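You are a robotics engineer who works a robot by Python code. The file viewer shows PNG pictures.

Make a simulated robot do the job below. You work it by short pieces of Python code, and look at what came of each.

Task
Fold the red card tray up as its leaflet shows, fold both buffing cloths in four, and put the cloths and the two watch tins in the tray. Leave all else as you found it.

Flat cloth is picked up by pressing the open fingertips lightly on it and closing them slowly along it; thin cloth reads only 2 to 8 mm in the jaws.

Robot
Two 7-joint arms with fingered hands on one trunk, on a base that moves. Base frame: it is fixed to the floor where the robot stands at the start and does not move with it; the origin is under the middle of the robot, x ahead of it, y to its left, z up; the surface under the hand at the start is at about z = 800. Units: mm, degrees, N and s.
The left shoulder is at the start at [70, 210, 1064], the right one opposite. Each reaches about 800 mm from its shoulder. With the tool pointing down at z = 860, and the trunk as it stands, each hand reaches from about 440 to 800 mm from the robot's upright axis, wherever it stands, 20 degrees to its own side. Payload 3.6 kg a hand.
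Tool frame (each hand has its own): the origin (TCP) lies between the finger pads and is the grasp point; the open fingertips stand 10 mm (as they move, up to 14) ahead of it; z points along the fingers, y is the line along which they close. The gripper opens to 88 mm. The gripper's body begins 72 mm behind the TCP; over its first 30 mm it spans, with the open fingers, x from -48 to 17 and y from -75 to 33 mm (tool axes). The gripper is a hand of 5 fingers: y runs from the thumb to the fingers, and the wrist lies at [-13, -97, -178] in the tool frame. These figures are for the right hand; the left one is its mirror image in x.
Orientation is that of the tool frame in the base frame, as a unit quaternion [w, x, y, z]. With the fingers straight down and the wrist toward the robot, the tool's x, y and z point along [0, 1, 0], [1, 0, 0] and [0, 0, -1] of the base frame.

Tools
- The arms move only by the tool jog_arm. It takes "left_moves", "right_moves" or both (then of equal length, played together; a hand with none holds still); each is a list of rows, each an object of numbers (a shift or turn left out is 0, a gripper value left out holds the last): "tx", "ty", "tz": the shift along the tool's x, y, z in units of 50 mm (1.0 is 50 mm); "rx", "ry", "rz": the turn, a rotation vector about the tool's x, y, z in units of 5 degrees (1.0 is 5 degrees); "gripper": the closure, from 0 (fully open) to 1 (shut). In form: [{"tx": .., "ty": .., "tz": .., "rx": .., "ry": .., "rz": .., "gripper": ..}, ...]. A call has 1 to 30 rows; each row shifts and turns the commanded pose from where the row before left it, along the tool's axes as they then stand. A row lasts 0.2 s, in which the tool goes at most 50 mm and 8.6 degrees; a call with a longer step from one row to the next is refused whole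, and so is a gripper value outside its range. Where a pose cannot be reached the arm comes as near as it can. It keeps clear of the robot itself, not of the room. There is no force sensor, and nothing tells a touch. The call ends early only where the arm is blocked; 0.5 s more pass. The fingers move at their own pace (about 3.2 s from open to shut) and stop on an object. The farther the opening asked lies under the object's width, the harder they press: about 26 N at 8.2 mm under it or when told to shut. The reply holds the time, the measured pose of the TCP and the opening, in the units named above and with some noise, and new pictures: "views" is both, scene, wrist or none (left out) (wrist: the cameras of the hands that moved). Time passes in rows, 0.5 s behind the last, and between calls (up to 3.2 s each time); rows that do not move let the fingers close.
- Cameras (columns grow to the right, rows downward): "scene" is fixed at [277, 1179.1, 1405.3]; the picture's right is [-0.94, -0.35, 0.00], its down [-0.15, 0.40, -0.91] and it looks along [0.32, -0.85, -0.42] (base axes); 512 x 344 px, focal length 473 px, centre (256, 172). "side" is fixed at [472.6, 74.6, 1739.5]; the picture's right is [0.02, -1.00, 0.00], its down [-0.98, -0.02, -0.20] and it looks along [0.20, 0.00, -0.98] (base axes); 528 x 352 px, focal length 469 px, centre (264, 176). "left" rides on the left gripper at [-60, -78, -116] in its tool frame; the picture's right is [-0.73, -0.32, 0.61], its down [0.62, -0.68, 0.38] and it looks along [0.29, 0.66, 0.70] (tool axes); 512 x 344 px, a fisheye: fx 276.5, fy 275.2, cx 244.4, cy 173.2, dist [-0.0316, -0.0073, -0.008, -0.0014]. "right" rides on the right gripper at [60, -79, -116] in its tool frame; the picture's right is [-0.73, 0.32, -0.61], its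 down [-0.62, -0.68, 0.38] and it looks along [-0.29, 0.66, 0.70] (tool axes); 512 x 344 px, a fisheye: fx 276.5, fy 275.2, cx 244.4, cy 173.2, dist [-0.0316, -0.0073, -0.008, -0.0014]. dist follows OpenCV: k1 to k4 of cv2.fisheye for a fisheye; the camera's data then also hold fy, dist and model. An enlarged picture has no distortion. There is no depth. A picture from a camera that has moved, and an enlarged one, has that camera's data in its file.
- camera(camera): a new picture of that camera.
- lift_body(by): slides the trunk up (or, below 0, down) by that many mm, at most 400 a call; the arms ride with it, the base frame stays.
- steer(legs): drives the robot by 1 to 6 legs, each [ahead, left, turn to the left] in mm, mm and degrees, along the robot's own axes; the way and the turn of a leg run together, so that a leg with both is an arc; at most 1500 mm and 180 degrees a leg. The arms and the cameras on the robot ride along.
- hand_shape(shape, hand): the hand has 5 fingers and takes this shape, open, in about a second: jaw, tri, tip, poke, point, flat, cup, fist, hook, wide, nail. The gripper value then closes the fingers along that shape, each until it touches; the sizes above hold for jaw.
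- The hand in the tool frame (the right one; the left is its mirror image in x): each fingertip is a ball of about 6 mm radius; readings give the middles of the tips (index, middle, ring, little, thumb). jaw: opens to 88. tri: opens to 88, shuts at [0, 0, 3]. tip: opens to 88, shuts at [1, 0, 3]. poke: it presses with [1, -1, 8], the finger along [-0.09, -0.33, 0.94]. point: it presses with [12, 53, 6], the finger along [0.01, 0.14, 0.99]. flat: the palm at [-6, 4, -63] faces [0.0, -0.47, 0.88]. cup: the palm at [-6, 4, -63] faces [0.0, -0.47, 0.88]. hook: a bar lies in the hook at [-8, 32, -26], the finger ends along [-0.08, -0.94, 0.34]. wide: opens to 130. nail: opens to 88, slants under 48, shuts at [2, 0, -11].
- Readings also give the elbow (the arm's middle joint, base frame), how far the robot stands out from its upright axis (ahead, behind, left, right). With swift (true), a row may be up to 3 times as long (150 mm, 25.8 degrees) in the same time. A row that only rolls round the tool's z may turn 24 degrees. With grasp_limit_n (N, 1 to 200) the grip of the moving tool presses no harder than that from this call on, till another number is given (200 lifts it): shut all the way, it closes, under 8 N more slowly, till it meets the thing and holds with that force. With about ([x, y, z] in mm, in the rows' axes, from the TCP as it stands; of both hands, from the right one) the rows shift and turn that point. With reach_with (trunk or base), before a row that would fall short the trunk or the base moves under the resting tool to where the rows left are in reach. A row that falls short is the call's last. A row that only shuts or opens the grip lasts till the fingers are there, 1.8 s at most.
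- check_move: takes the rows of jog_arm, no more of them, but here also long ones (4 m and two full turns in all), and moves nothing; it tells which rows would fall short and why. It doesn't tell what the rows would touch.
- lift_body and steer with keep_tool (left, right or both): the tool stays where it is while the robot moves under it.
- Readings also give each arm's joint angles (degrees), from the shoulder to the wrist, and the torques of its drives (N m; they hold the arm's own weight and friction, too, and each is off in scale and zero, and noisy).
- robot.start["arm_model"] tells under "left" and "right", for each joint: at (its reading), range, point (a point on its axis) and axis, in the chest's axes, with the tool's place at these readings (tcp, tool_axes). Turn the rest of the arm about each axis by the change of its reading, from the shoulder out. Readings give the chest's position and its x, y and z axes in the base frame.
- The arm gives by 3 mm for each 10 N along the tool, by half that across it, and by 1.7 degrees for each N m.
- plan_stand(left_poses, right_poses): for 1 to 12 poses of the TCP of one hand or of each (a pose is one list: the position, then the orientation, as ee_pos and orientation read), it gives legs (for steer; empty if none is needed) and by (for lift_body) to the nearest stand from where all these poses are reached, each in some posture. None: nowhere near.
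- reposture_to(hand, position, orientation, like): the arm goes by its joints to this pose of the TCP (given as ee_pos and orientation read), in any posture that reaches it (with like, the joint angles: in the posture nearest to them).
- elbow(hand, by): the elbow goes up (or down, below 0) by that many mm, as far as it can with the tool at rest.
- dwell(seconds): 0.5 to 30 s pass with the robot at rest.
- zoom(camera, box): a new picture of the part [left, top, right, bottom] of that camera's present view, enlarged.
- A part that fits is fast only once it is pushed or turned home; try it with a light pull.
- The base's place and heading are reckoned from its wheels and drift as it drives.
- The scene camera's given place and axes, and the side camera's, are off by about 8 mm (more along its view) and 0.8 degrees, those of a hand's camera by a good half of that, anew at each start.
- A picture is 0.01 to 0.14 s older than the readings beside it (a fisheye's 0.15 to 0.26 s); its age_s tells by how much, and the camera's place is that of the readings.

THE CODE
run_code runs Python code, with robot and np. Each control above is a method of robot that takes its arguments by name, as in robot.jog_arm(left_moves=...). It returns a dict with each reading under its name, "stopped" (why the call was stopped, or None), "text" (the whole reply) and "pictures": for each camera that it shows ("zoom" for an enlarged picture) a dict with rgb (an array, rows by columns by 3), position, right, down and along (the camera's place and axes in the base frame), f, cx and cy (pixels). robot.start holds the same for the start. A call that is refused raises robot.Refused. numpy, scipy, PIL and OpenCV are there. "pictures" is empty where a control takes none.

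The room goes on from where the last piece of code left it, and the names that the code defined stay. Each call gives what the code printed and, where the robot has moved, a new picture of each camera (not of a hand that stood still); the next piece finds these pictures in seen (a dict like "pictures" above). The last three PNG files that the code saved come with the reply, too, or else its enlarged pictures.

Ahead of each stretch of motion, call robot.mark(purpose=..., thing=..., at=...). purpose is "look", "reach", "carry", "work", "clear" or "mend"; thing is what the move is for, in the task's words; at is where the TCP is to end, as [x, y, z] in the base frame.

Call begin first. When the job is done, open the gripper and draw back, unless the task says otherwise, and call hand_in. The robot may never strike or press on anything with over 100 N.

Request:
begin()

```text
The code runs in /workdir/runs/start0.
clock: 0.0
left_ee_pos: [474.4, 314.6, 968.0]
left_orientation: [0.0, 0.706, 0.708, 0.0]
left_grip_width: 87.7
left_shape: jaw
left_fingertips: [[-4.5, 49.3, 2.0], [9.0, 50.8, 3.1], [23.0, 49.7, 0.0], [36.1, 47.6, -16.0], [0.7, -50.5, 1.4]]
left_joint angles: [-16.5, 113.2, 21.7, 123.1, 82.7, -54.2, 50.4]
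left_joint torques: [7.97, 8.28, 5.63, -2.63, -0.31, 0.36, 0.11]
left_elbow: [133.0, 488.0, 1182.0]
right_ee_pos: [559.6, -97.9, 934.8]
right_orientation: [0.0, 0.707, 0.708, 0.0]
right_grip_width: 87.7
right_shape: jaw
right_fingertips: [[5.5, 49.0, 1.5], [-8.8, 49.4, 2.6], [-23.1, 50.3, -0.2], [-36.1, 48.0, -16.2], [-0.1, -49.8, 1.0]]
right_joint angles: [95.6, 37.3, -87.9, 106.3, -119.1, 80.9, -109.1]
right_joint torques: [14.84, 0.46, 6.16, -2.17, -0.43, 0.09, 0.34]
right_elbow: [330.0, -373.0, 1091.0]
trunk travel left (down, up): [-600.0, 340.0]
robot x, y, heading: [-4.5, 2.4, 0.1]
stands out: [620.0, 270.0, 570.0, 430.0]
chest position: [2.8, 0.8, 1064.1]
chest axes: [[1.0, 0.0, -0.0026], [0.0, 1.0, -0.0007], [0.0026, 0.0007, 1.0]]
at 0 s; pictures: scene, right, left, side
```

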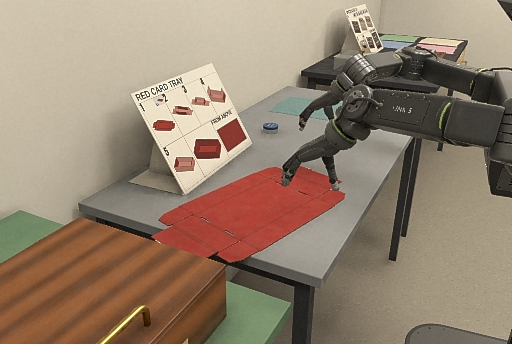

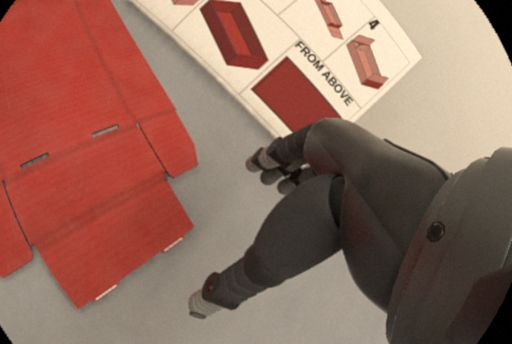

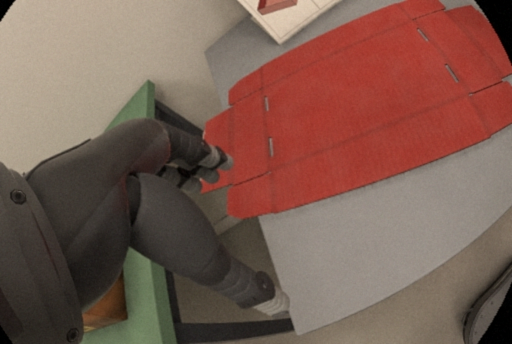

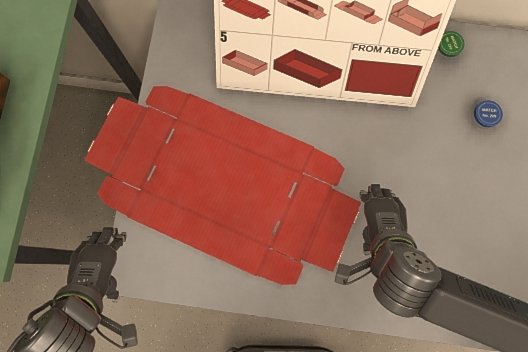

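```python
from PIL import Image
print(robot.start.keys())
print(robot.start['arm_model'])
for k,p in robot.start['pictures'].items(): print(k,{a:b for a,b in p.items() if a!='rgb'})
def save(p,n): Image.fromarray(p['rgb']).save(n)
r=robot.zoom(camera='scene',box=[120,55,270,200]); save(r['pictures']['zoom'],'z1.png'); print(r['text'])
r=robot.zoom(camera='side',box=[205,0,455,115]); save(r['pictures']['zoom'],'z2.png')
r=robot.zoom(camera='scene',box=[230,70,400,180]); save(r['pictures']['zoom'],'z3.png')
```

```text
dict_keys(['stopped', 'text', 'clock', 'left_ee_pos', 'left_orientation', 'left_grip_width', 'left_shape', 'left_fingertips', 'left_joint angles', 'left_joint torques', 'left_elbow', 'right_ee_pos', 'right_orientation', 'right_grip_width', 'right_shape', 'right_fingertips', 'right_joint angles', 'right_joint torques', 'right_elbow', 'trunk travel left (down, up)', 'robot x, y, heading', 'stands out', 'chest position', 'chest axes', 'pictures', 'arm_model'])
{'left': {'at': [-16.52, 113.23, 21.71, 123.09, 82.7, -54.19, 50.42], 'range': [[-66.0, 170.0], [-23.0, 147.0], [-147.0, 147.0], [2.0, 144.0], [-164.0, 164.0], [-81.0, 81.0], [-172.0, 172.0]], 'point': [[67.2, 141.6, 0.4], [67.2, 209.5, 0.5], [77.5, 294.0, 35.4], [130.1, 487.0, 118.7], [219.9, 449.0, 114.7], [371.7, 325.5, 84.3], [405.0, 325.6, 40.5]], 'axis': [[0.0, -1.0, -0.0007], [0.9595, 0.0002, -0.2818], [-0.1112, -0.9186, -0.3792], [0.1143, 0.3672, -0.9231], [-0.7664, 0.6238, 0.1533], [-0.6125, -0.6377, -0.4671], [-0.6055, -0.0014, 0.7959]], 'slides': [False, False, False, False, False, False, False], 'tcp': [469.4, 313.1, -93.1], 'tool_axes': [[-0.0014, 1.0, 0.0007], [1.0, 0.0014, 0.0046], [0.0046, 0.0007, -1.0]]}, 'right': {'at': [95.56, 37.25, -87.89, 106.32, -119.08, 80.91, -109.12], 'range': [[-66.0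, 170.0], [-23.0, 147.0], [-147.0, 147.0], [2.0, 144.0], [-164.0, 164.0], [-81.0, 81.0], [-172.0, 172.0]], 'point': [[67.2, -143.2, 0.2], [67.2, -211.1, 0.2], [140.1, -266.8, 7.4], [327.6, -373.6, 27.1], [387.4, -297.1, 36.8], [457.0, -112.2, 50.9], [490.4, -112.1, 7.2]], 'axis': [[0.0, -1.0, -0.0007], [0.0994, 0.0007, -0.995], [0.792, -0.6054, 0.0787], [-0.1215, -0.03, 0.9921], [0.3516, 0.9334, 0.0713], [-0.7522, 0.327, -0.5721], [0.6059, 0.0018, -0.7956]], 'slides': [False, False, False, False, False, False, False], 'tcp': [554.8, -99.3, -126.4], 'tool_axes': [[-0.0015, 1.0, 0.0011], [1.0, 0.0015, 0.0051], [0.0051, 0.0011, -1.0]]}}
scene {'position': array([ 277. , 1179.1, 1405.3]), 'right': array([-0.9369, -0.3495,  0.    ]), 'down': array([-0.1479,  0.3965, -0.9061]), 'along': array([ 0.3167, -0.8489, -0.4231]), 'f': 472.6, 'cx': 256.0, 'cy': 172.0, 'age_s': 0.036}
right {'position': array([ 481.5,  -37.7, 1051.4]), 'right': array([ 0.3238, -0.7257,  0.607 ]), 'down': array([-0.681 , -0.6242, -0.3831]), 'along': array([ 0.6569, -0.2893, -0.6963]), 'f': 276.5, 'cx': 244.4, 'cy': 173.2, 'fy': 275.2, 'dist': array([-0.0316, -0.0073, -0.008 , -0.0014]), 'model': 'fisheye', 'age_s': 0.223}
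left {'position': array([ 396.2,  254.3, 1083.9]), 'right': array([-0.3228, -0.7265, -0.6067]), 'down': array([-0.6822,  0.6229, -0.383 ]), 'along': array([ 0.6562,  0.2902, -0.6966]), 'f': 276.5, 'cx': 244.4, 'cy': 173.2, 'fy': 275.2, 'dist': array([-0.0316, -0.0073, -0.008 , -0.0014]), 'model': 'fisheye', 'age_s': 0.204}
side {'position': array([ 472.6,   74.6, 1739.5]), 'right': array([ 0.0233, -0.9997,  0.    ]), 'down': array([-0.9797, -0.0229, -0.1992]), 'along': array([ 0.1991,  0.0047, -0.98  ]), 'f': 469.4, 'cx': 264.0, 'cy': 176.0, 'age_s': 0.029}
2.37 times; it has an f, cx and cy of its own
at 0 s; pictures: z1.png, z2.png, z3.png
```

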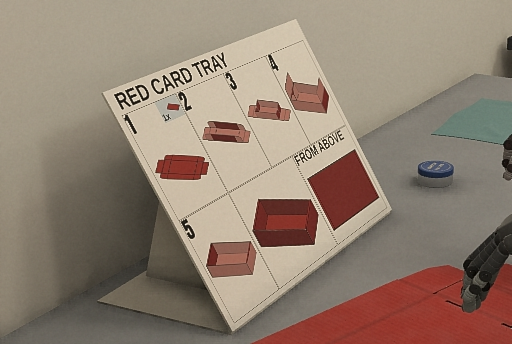

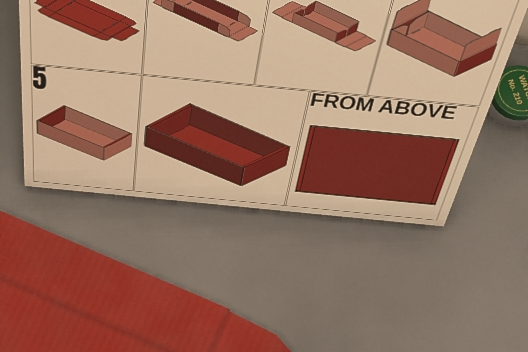

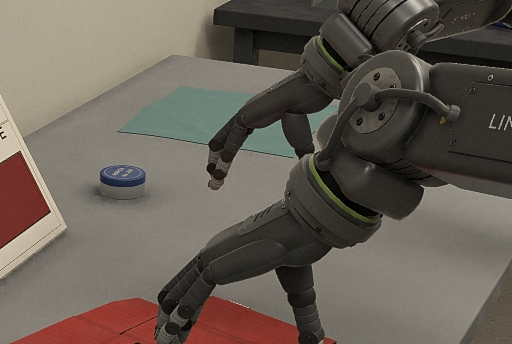

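```python
def zoom(cam,box,n=None,up=1):
    p=robot.zoom(camera=cam,box=box)['pictures']['zoom']
    if n:
        im=Image.fromarray(p['rgb'])
        if up!=1: im=im.resize((int(im.width*up),int(im.height*up)),Image.LANCZOS)
        im.save(n)
    return p
zoom('scene',[145,75,235,135],'z1.png',2)
zoom('side',[210,0,335,60],'z2.png',2)
zoom('side',[325,0,450,60],'z3.png',2)
```

```text
at 0 s; pictures: z1.png, z2.png, z3.png
```

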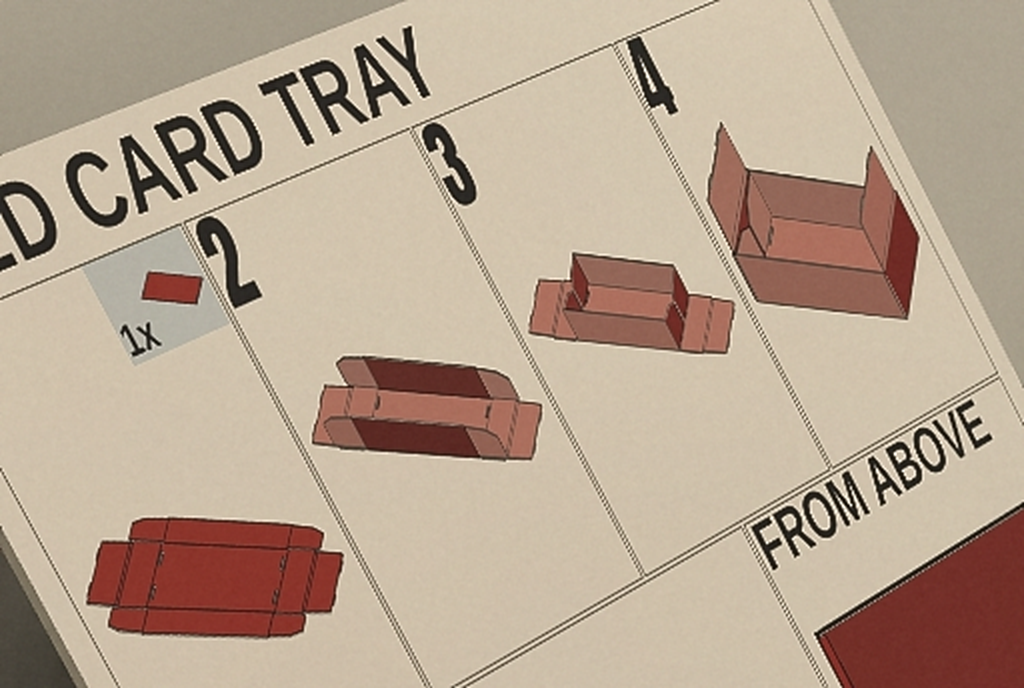

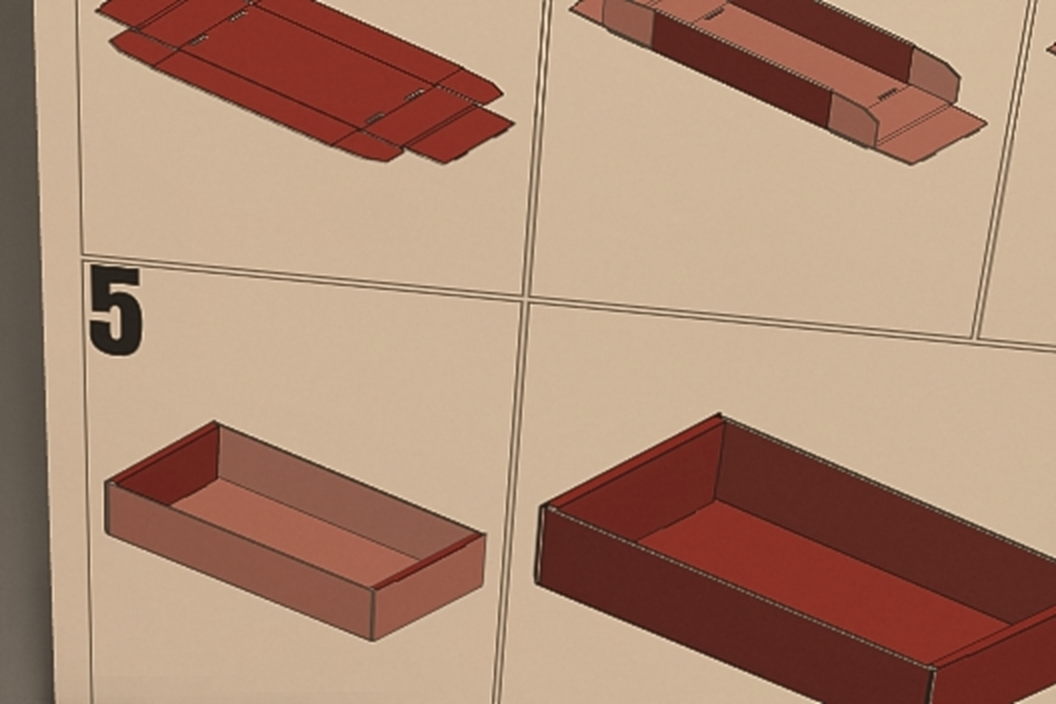

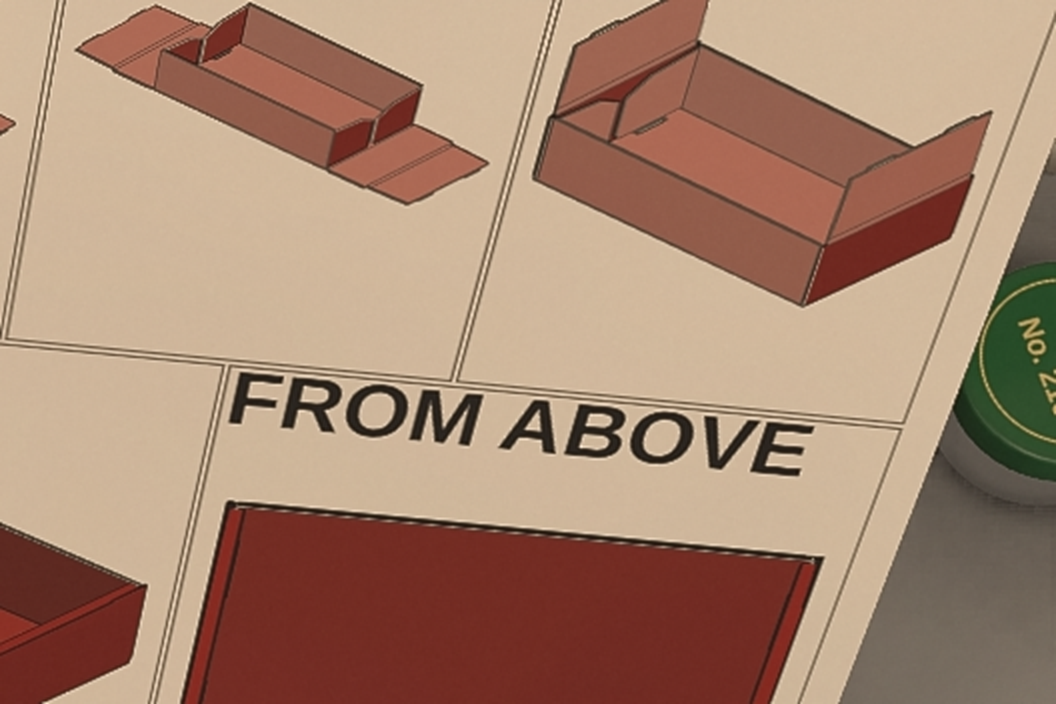

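```python
zA=zoom('side',[70,75,260,245],'z1.png',2)
zB=zoom('side',[220,135,380,295],'z2.png',2)
zC=zoom('scene',[140,155,360,275],'z3.png',2)
for z in (zA,zB,zC): print({a:b for a,b in z.items() if a!='rgb'},z['rgb'].shape)
```

```text
{'position': array([ 472.6,   74.6, 1739.5]), 'right': array([ 0.0233, -0.9997,  0.    ]), 'down': array([-0.9797, -0.0229, -0.1992]), 'along': array([ 0.1991,  0.0047, -0.98  ]), 'f': 971.9, 'cx': 469.0, 'cy': 209.1, 'age_s': 0.029} (352, 528, 3)
{'position': array([ 472.6,   74.6, 1739.5]), 'right': array([ 0.0233, -0.9997,  0.    ]), 'down': array([-0.9797, -0.0229, -0.1992]), 'along': array([ 0.1991,  0.0047, -0.98  ]), 'f': 1032.6, 'cx': 184.8, 'cy': 90.2, 'age_s': 0.029} (352, 528, 3)
{'position': array([ 277. , 1179.1, 1405.3]), 'right': array([-0.9369, -0.3495,  0.    ]), 'down': array([-0.1479,  0.3965, -0.9061]), 'along': array([ 0.3167, -0.8489, -0.4231]), 'f': 1099.8, 'cx': 270.0, 'cy': 71.9, 'age_s': 0.036} (344, 512, 3)
at 0 s; pictures: z1.png, z2.png, z3.png
```

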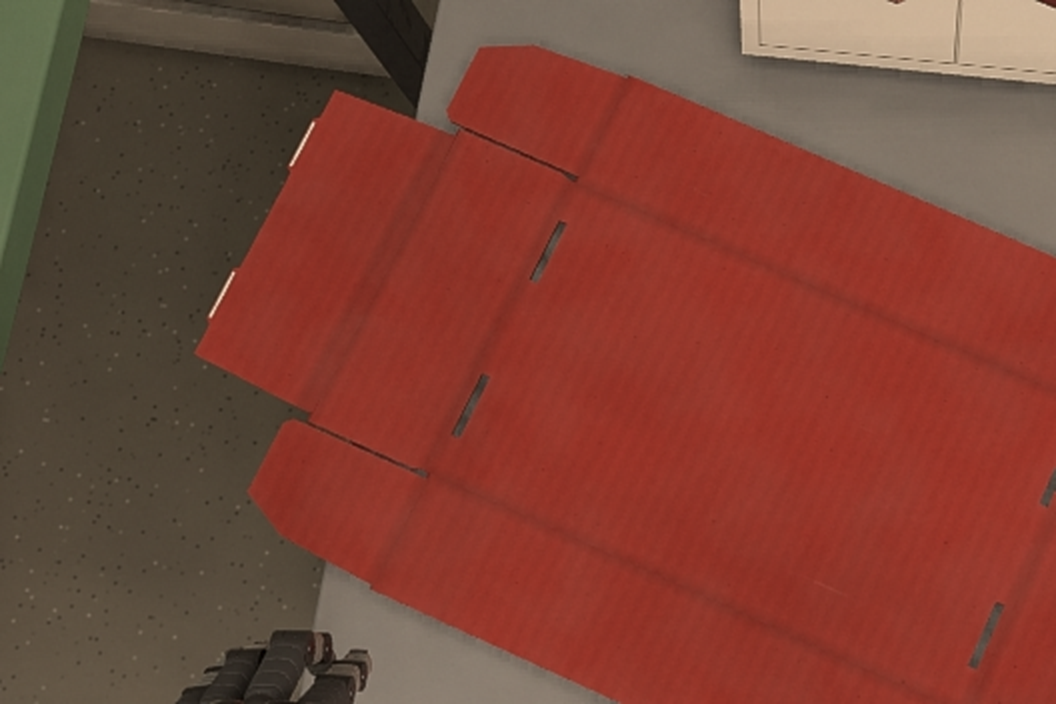

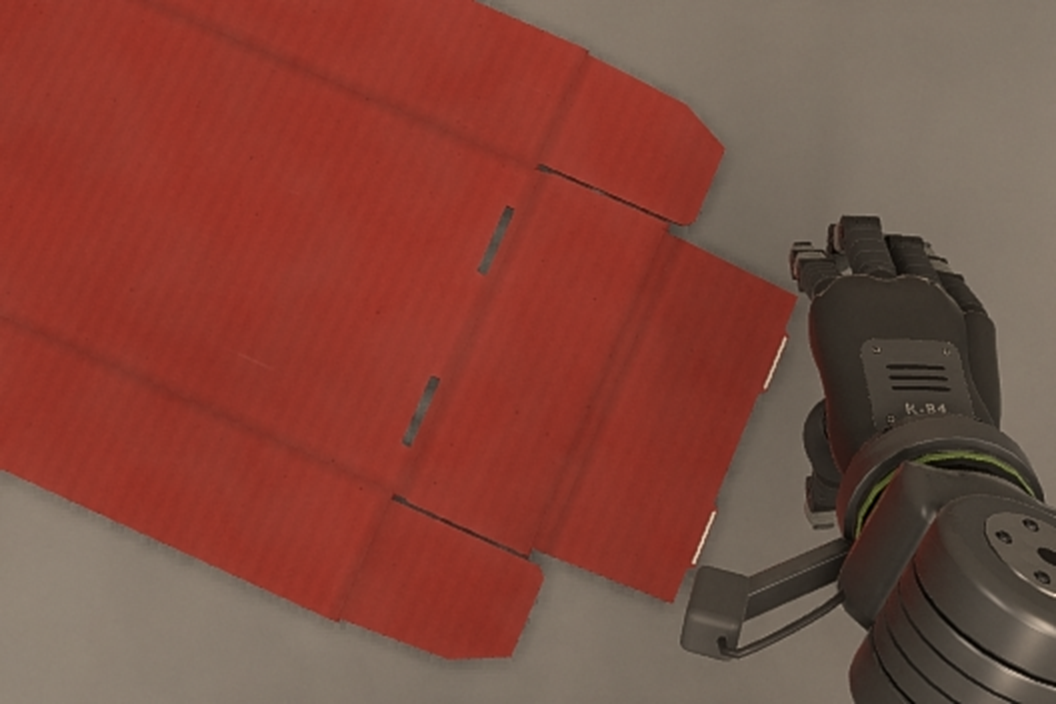

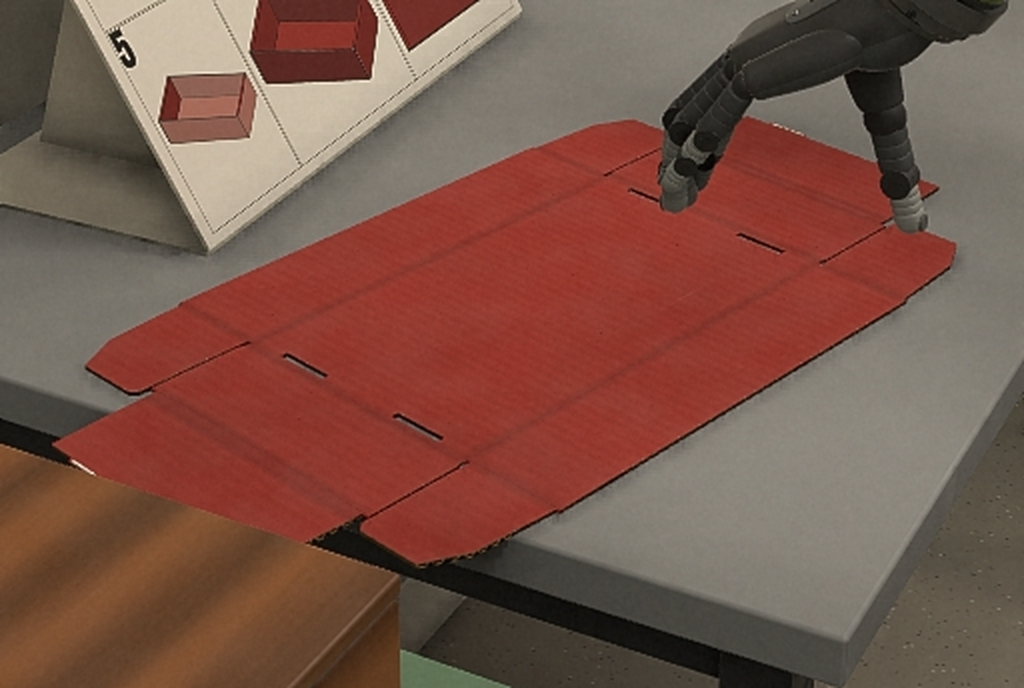

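```python
import cv2
from scipy.spatial.transform import Rotation as Rot
np.set_printoptions(precision=1,suppress=True,linewidth=160)
def ray(p,u,v):
    if p.get('model')=='fisheye':
        K=np.array([[p['f'],0,p['cx']],[0,p['fy'],p['cy']],[0,0,1.]])
        xy=cv2.fisheye.undistortPoints(np.array([[[u,v]]],float),K,np.array(p['dist'],float))[0,0]
    else: xy=((u-p['cx'])/p['f'],(v-p['cy'])/p.get('fy',p['f']))
    d=np.array(p['along'])+xy[0]*np.array(p['right'])+xy[1]*np.array(p['down'])
    return np.array(p['position'],float),d/np.linalg.norm(d)
def onz(p,u,v,z):
    o,d=ray(p,u,v); return o+d*(z-o[2])/d[2]
def proj(p,X):
    X=np.atleast_2d(X)-p['position']
    c=np.stack([X@p['right'],X@p['down'],X@p['along']],1)
    if p.get('model')=='fisheye':
        r=np.hypot(c[:,0],c[:,1]); th=np.arctan2(r,c[:,2]); k=p['dist']
        td=th*(1+k[0]*th**2+k[1]*th**4+k[2]*th**6+k[3]*th**8)
        return np.stack([p['cx']+p['f']*td*c[:,0]/r,p['cy']+p['fy']*td*c[:,1]/r],1)
    return np.stack([p['cx']+p['f']*c[:,0]/c[:,2],p['cy']+p['f']*c[:,1]/c[:,2]],1)
def tri(*rs):
    A=np.zeros((3,3));b=np.zeros(3)
    for o,d in rs:
        M=np.eye(3)-np.outer(d,d);A+=M;b+=M@o
    X=np.linalg.solve(A,b)
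    return X,np.array([np.linalg.norm(np.cross(X-o,d)) for o,d in rs])
h=lambda p,u,v:ray(p,u/2,v/2)
pts={'baseFL':(h(zA,577,179),h(zC,249,343)),'baseNL':(h(zA,427,475),h(zC,467,463)),
'baseFR':(h(zB,538,166),h(zC,606,175)),'baseNR':(h(zB,394,496),h(zC,820,263)),
'wallFL':(h(zA,629,76),h(zC,183,303)),'wallNL':(h(zA,372,588),h(zC,560,511)),'wallFR':(h(zB,587,49),h(zC,538,148)),'wallNR':(h(zB,341,622),h(zC,906,301)),
'flapFL':(h(zA,336,91),h(zC,53,442)),'flapNR':(h(zB,671,602),h(zC,939,187))}
for k,v in pts.items():
    print(k,*tri(*v),[o+d*(803-o[2])/d[2] for o,d in v])
S=robot.start['pictures']
for n,b in (('right',[0,90,220,320]),('left',[190,0,512,230])):
    globals()['z'+n]=zoom(n,b,n+'.png',2)
```

```text
baseFL [784.1 264.8 802.5] [2.3 2.3] [array([781.7, 263.9, 803. ]), array([786.4, 264.9, 803. ])]
baseNL [630.8 329.2 800.7] [1.8 1.8] [array([628.7, 328.1, 803. ]), array([631.4, 332.3, 803. ])]
baseFR [671.7   1.4 803.9] [0.4 0.4] [array([671.5,   1.2, 803. ]), array([672.8,  -0.4, 803. ])]
baseNR [518.9  64.8 801.8] [0.2 0.2] [array([518.6,  64.8, 803. ]), array([518.6,  67. , 803. ])]
wallFL [838.2 241.  804.5] [1.6 1.6] [array([837.2, 240.8, 803. ]), array([841.6, 238.1, 803. ])]
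wallNL [574.3 351.5 800.5] [1.2 1.2] [array([572.8, 350.5, 803. ]), array([574.3, 355. , 803. ])]
wallFR [727.1 -21.4 803.8] [0.8 0.8] [array([728.1, -21.3, 803. ]), array([726.8, -22.9, 803. ])]
wallNR [463.2  87.2 799.2] [0.5 0.5] [array([462.8,  87.1, 803. ]), array([462.5,  94.2, 803. ])]
flapFL [828.  390.1 804.6] [2.9 2.9] [array([825.6, 389.4, 803. ]), array([833.1, 387.2, 803. ])]
flapNR [474.4 -59.5 801.5] [0.5 0.5] [array([474.9, -59.2, 803. ]), array([473.5, -56.5, 803. ])]
at 0 s; pictures: right.png, left.png
```

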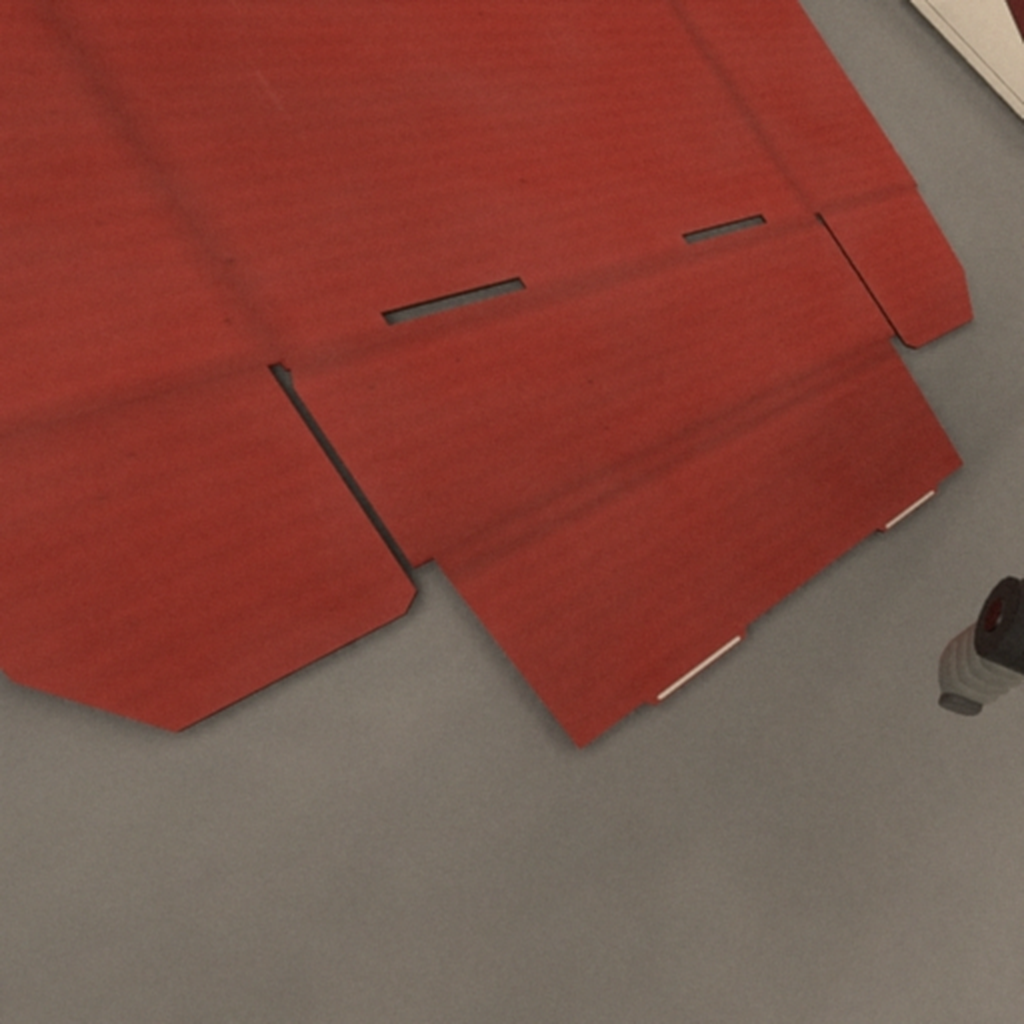

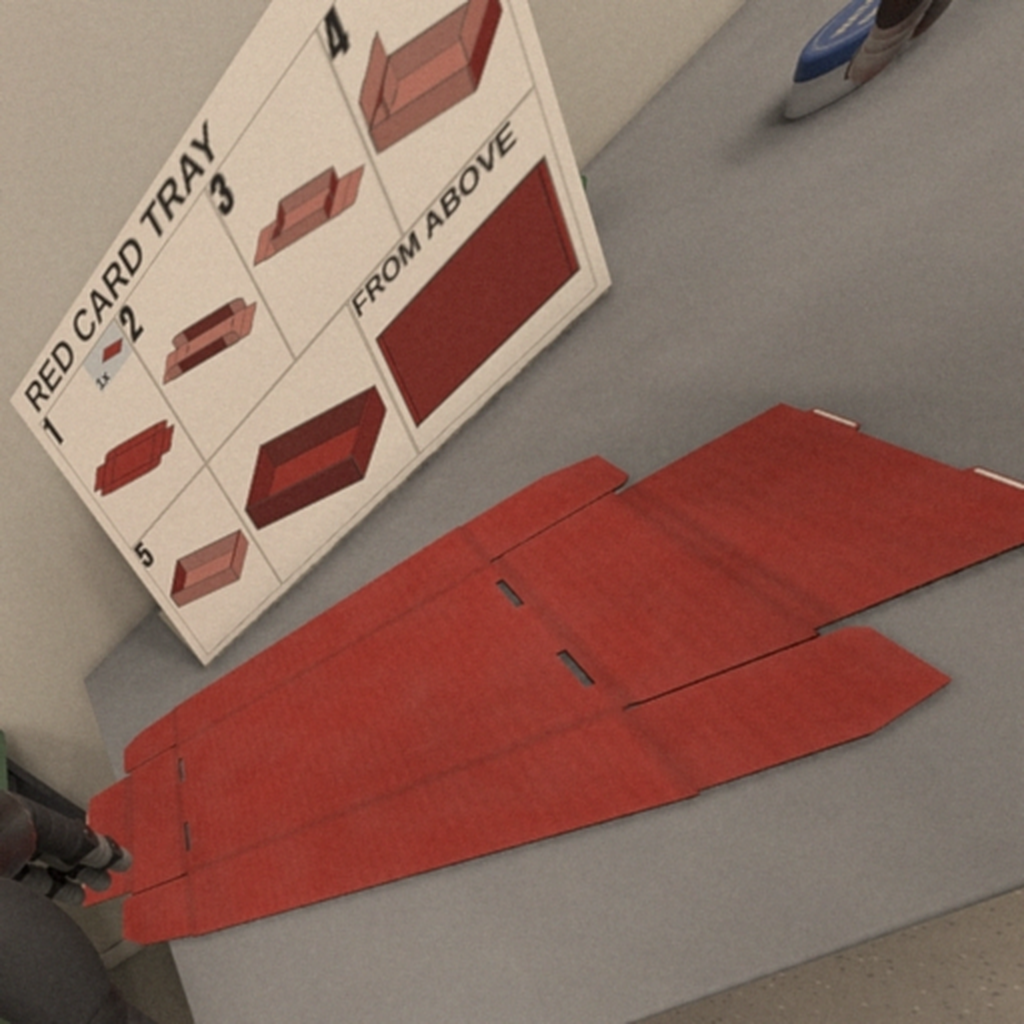

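```python
def ortho(p,x0,x1,y0,y1,z,s=1.0):
    # image: up = +x, left = +y
    xs=np.arange(x1,x0,-1/s); ys=np.arange(y1,y0,-1/s)
    X,Y=np.meshgrid(xs,ys,indexing='ij')
    P=np.stack([X.ravel(),Y.ravel(),np.full(X.size,z)],1)
    uv=proj(p,P).astype(np.float32)
    m=cv2.remap(np.ascontiguousarray(p['rgb']),uv[:,0].reshape(X.shape)-.5,uv[:,1].reshape(X.shape)-.5,cv2.INTER_CUBIC)
    return m
def grid(m,x1,y1,s,step=100):
    m=m.copy()
    for x in range(int(x1//step*step),int(x1-m.shape[0]/s),-step):
        r=int((x1-x)*s); cv2.line(m,(0,r),(m.shape[1],r),(255,255,0),1); cv2.putText(m,str(x),(2,r-2),0,0.4,(255,255,255),1)
    for y in range(int(y1//step*step),int(y1-m.shape[1]/s),-step):
        c=int((y1-y)*s); cv2.line(m,(c,0),(c,m.shape[0]),(255,255,0),1); cv2.putText(m,str(y),(c+2,12),0,0.4,(255,255,255),1)
    return m
Image.fromarray(grid(ortho(S['scene'],300,1250,-1300,600,800,0.7),1250,600,0.7)).save('z1.png')
Image.fromarray(grid(ortho(S['side'],300,1250,-600,600,800,0.9),1250,600,0.9)).save('z2.png')
zoom('scene',[290,0,500,150],'z3.png',2);
```

```text
at 0 s; pictures: z1.png, z2.png, z3.png
```

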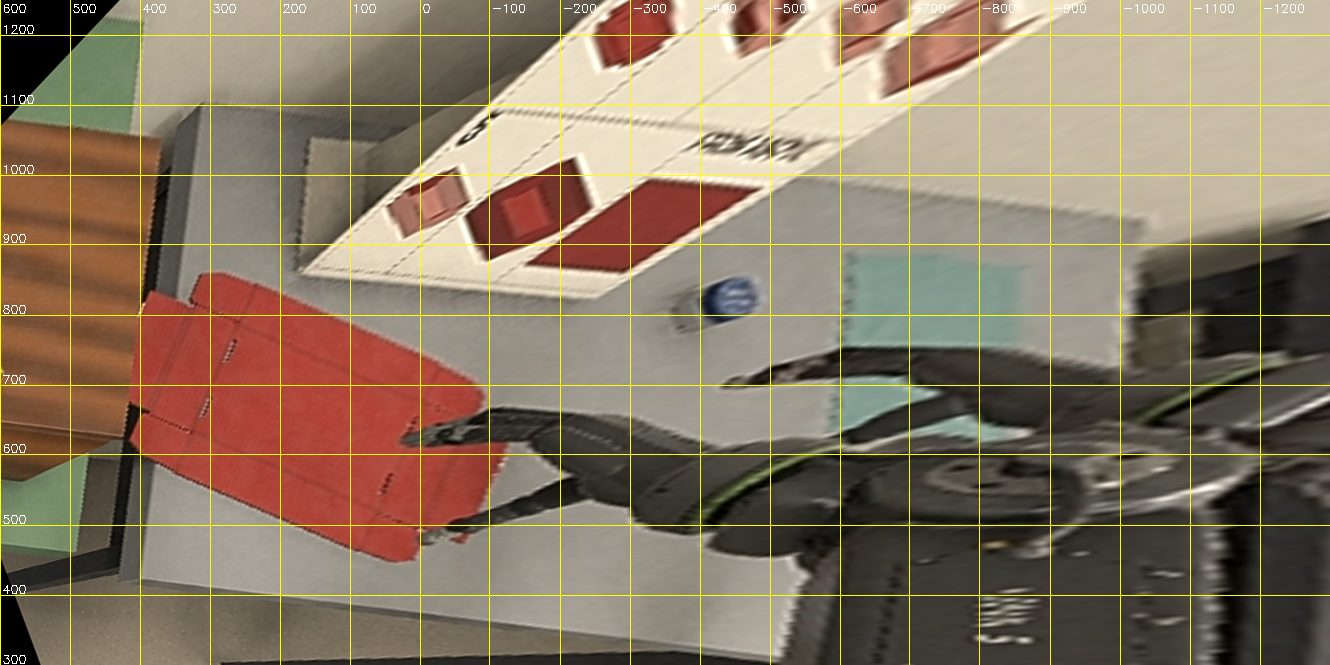

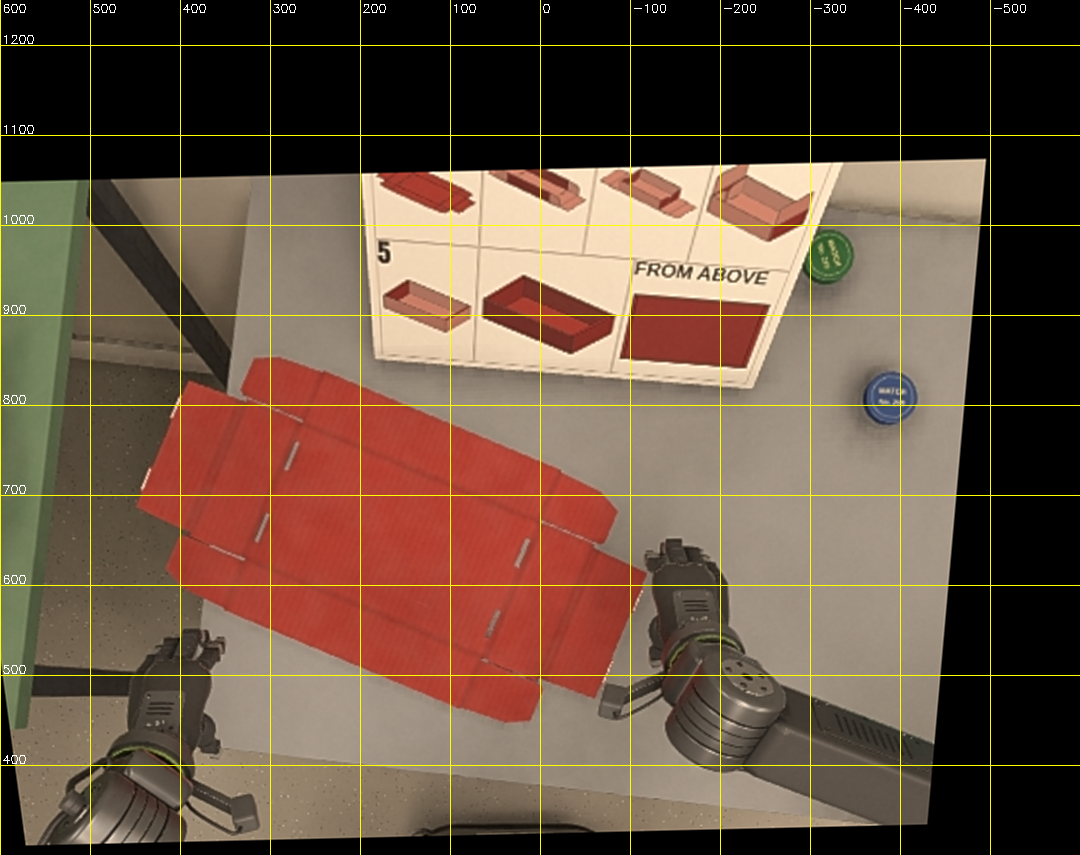

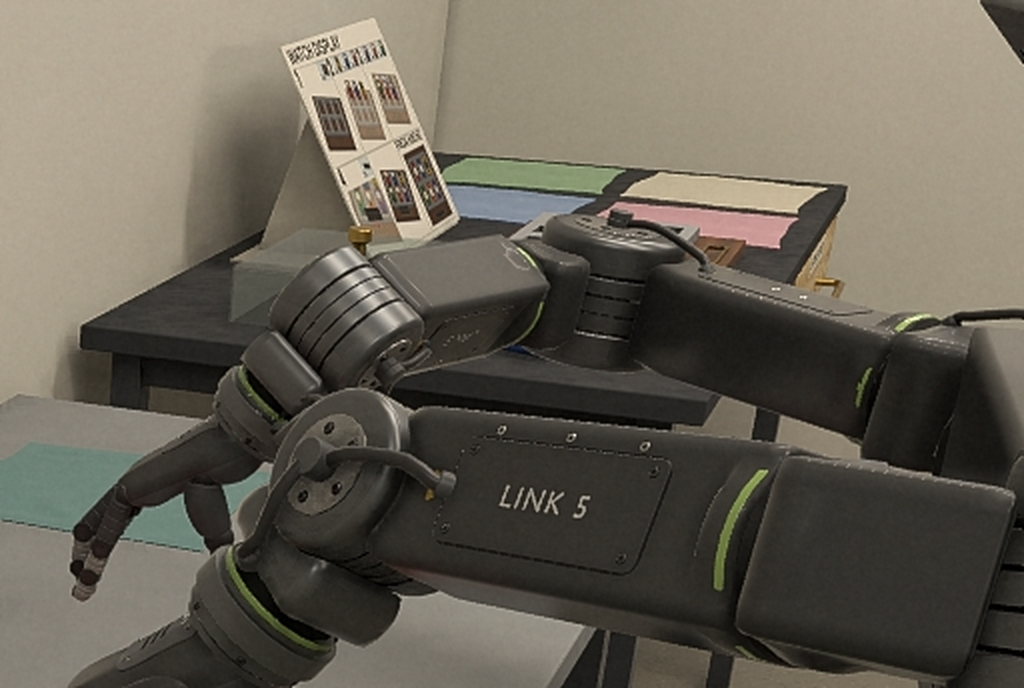

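```python
zoom('scene',[265,135,355,200],'z1.png',2)
zoom('right',[170,110,330,330],'z2.png',2)
zoom('scene',[145,205,255,275],'z3.png',2);
```

```text
at 0 s; pictures: z1.png, z2.png, z3.png
```

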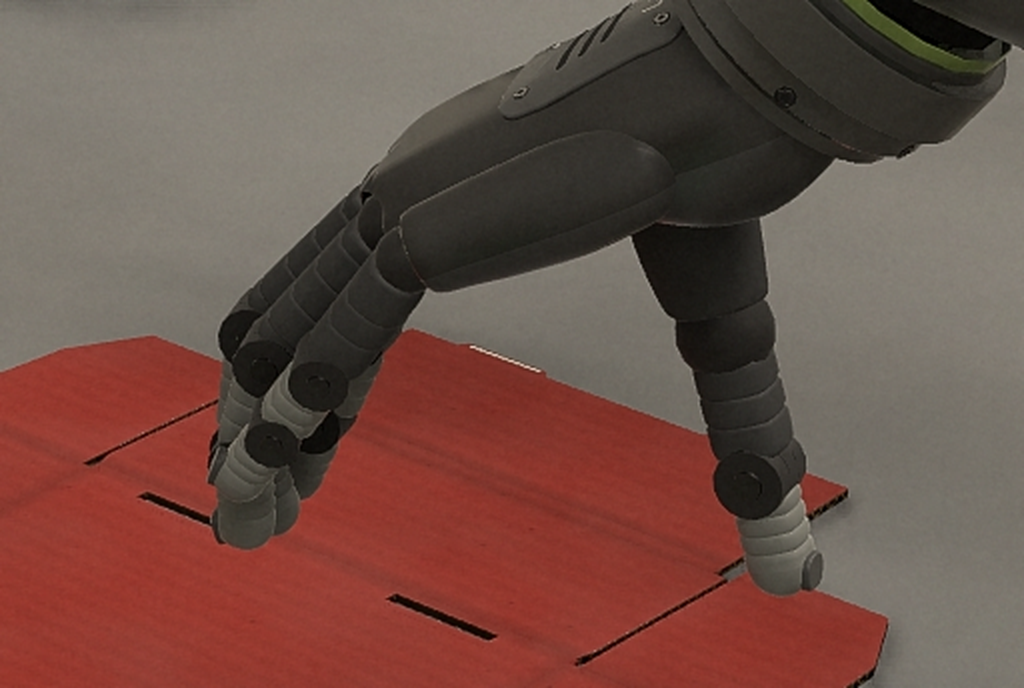

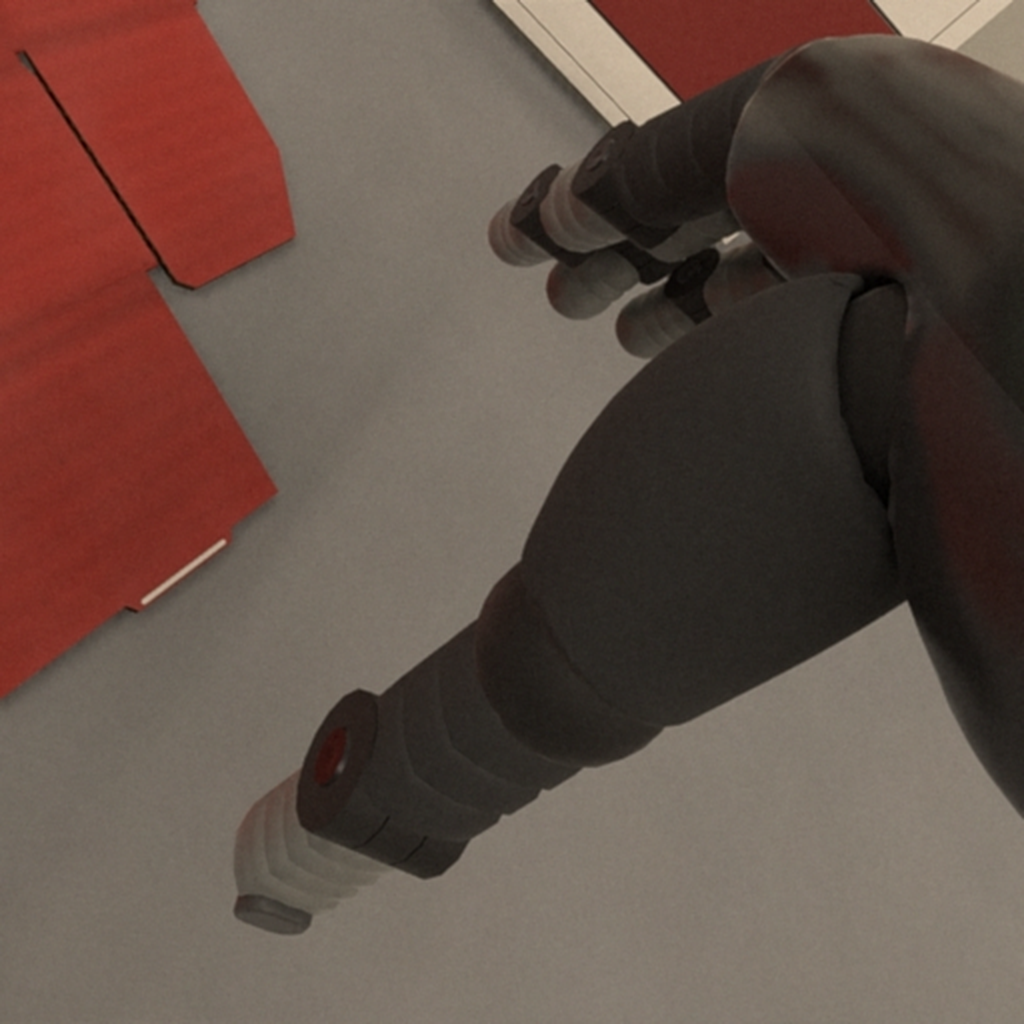

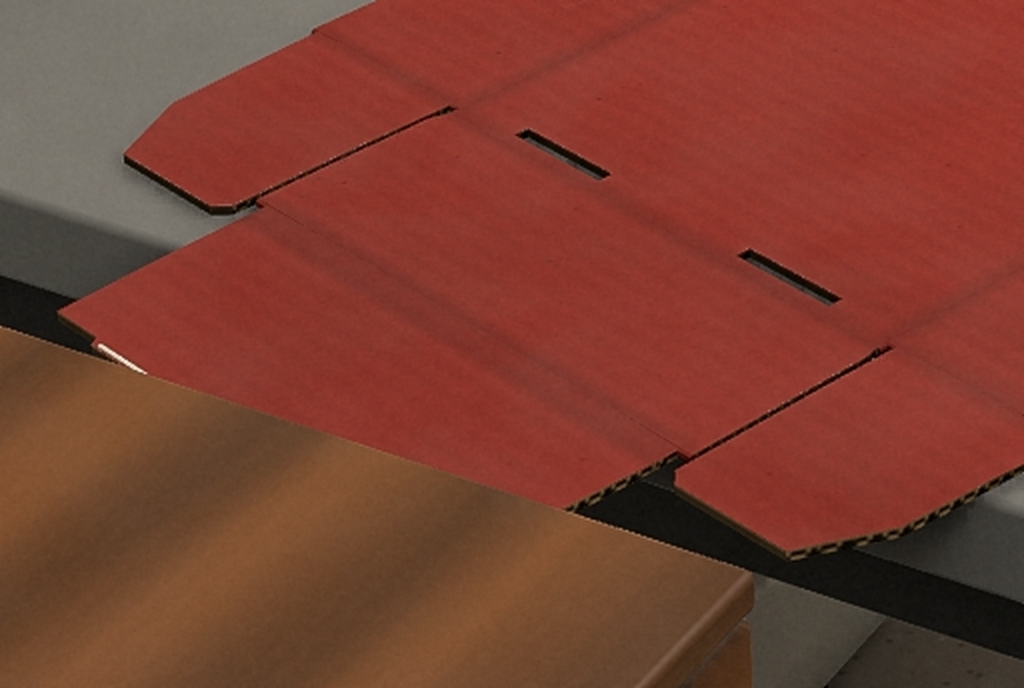

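```python
from scipy.optimize import least_squares
AM=robot.start['arm_model']
def q2R(q): return Rot.from_quat([q[1],q[2],q[3],q[0]]).as_matrix()
def R2q(R): q=Rot.from_matrix(R).as_quat(); return [float(q[3]),float(q[0]),float(q[1]),float(q[2])]
def rv(v): return Rot.from_rotvec(np.radians(v)).as_matrix()
def rodr(a,t):
    K=np.array([[0,-a[2],a[1]],[a[2],0,-a[0]],[-a[1],a[0],0]]); return np.eye(3)+np.sin(t)*K+(1-np.cos(t))*K@K
ARM={h_:dict(at=np.array(m['at']),P=np.array(m['point']),A=np.array(m['axis'])/np.linalg.norm(m['axis'],axis=1)[:,None],rng=np.array(m['range']),tcp=np.array(m['tcp']),R=Rot.from_matrix(np.array(m['tool_axes']).T).as_matrix()) for h_,m in AM.items()}
def fk(hand,q):
    m=ARM[hand];R=np.eye(3);t=np.zeros(3);Ps=[];As=[]
    for i in range(7):
        Ps.append(R@m['P'][i]+t);As.append(R@m['A'][i])
        Ri=rodr(m['A'][i],np.radians(q[i]-m['at'][i])); t=t+R@(m['P'][i]-Ri@m['P'][i]); R=R@Ri
    return R@m['tcp']+t,R@m['R'],np.array(Ps),np.array(As)
def ik(hand,p,R,q0,chest,iters=60):
    cp,cR=chest; p=cR.T@(np.array(p)-cp); R=cR.T@R
    m=ARM[hand]; q=np.array(q0,float); lo,hi=m['rng'][:,0]+1,m['rng'][:,1]-1; mid=(lo+hi)/2; hw=(hi-lo)/2
    for it in range(iters):
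        pp,RR,Ps,As=fk(hand,q)
        e=np.r_[(p-pp)/300,Rot.from_matrix(R@RR.T).as_rotvec()]
        J=np.vstack([np.cross(As,pp-Ps).T/300,As.T])
        w=np.ones(7)
        g=-((q-mid)/hw)**5*0.05
        for _ in range(3):
            Jw=J*w; Ji=Jw.T@np.linalg.inv(Jw@Jw.T+1e-4*np.eye(6))
            dq=w*(Ji@e+(np.eye(7)-Ji@Jw)@g*(it<iters-8))
            bad=((q<=lo+1e-6)&(dq<0))|((q>=hi-1e-6)&(dq>0))
            if not bad.any(): break
            w[bad]=0
        s=np.abs(dq).max(); 
        if s>0.25: dq*=0.25/s
        q=np.clip(q+np.degrees(dq),lo,hi)
    pp,RR,Ps,As=fk(hand,q)
    return q,np.linalg.norm(p-pp),np.degrees(np.linalg.norm(Rot.from_matrix(R@RR.T).as_rotvec())),np.min(np.minimum(q-lo,hi-q))+1,cR@Ps[3]+cp
def Rdown(yaw,pitch=0,roll=0):
    # yaw: heading of tool y; pitch>0: tool z leans toward +y(tool) (wrist lower); roll about tool y
    c,s=np.cos(np.radians(yaw)),np.sin(np.radians(yaw))
    y=np.array([c,s,0]);z=np.array([0,0,-1.]);x=np.cross(y,z)
    return np.stack([x,y,z],1)@rv([-pitch,0,0])@rv([0,roll,0])
print(Rdown(0,20))
# tray frame
cs=np.array([[782,264],[629,328.5],[671.6,1.2],[518.6,64.8]])
C=np.r_[cs.mean(0),800]; U=np.r_[(cs[0]+cs[1]-cs[2]-cs[3])/2,0]; L=np.linalg.norm(U); U/=L; V=np.array([U[1],-U[0],0]); Z=np.array([0,0,1.])
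yawT=np.degrees(np.arctan2(V[1],V[0])); print(C,U*100,V*100,L,yawT)
def T(u,v,z=0): return C+u*U+v*V+z*Z
def trayview(p,z=3,s=2,ur=300,vr=170):
    us=np.arange(ur,-ur,-1/s); vs=np.arange(vr,-vr,-1/s)
    Vv,Uu=np.meshgrid(vs,us,indexing='ij')
    P=C+Uu.reshape(-1,1)*U+Vv.reshape(-1,1)*V+z*Z
    uv=proj(p,P).astype(np.float32)
    m=cv2.remap(np.ascontiguousarray(p['rgb']),uv[:,0].reshape(Uu.shape)-.5,uv[:,1].reshape(Uu.shape)-.5,cv2.INTER_CUBIC)
    for u in range(-ur,ur+1,50):
        c=int((ur-u)*s); cv2.line(m,(c,0),(c,8),(255,255,0),1); cv2.putText(m,str(u),(c+2,20),0,0.4,(255,255,255),1)
    for v in range(-150,151,50):
        r=int((vr-v)*s); cv2.line(m,(0,r),(8,r),(255,255,0),1); cv2.putText(m,str(v),(10,r+4),0,0.4,(255,255,255),1)
    return m
zS=zoom('side',[75,80,370,290])
Image.fromarray(trayview(zS)).save('z1.png')
Image.fromarray(trayview(zright)).save('z2.png')
Image.fromarray(trayview(S['left'])).save('z3.png')
```

```text
[[ 0.   0.9  0.3]
 [ 1.   0.   0. ]
 [ 0.   0.3 -0.9]]
[650.3 164.6 800. ] [38.7 92.2  0. ] [ 92.2 -38.7   0. ] 285.46229610931107 -22.751871967183995
at 0 s; pictures: z1.png, z2.png, z3.png
```

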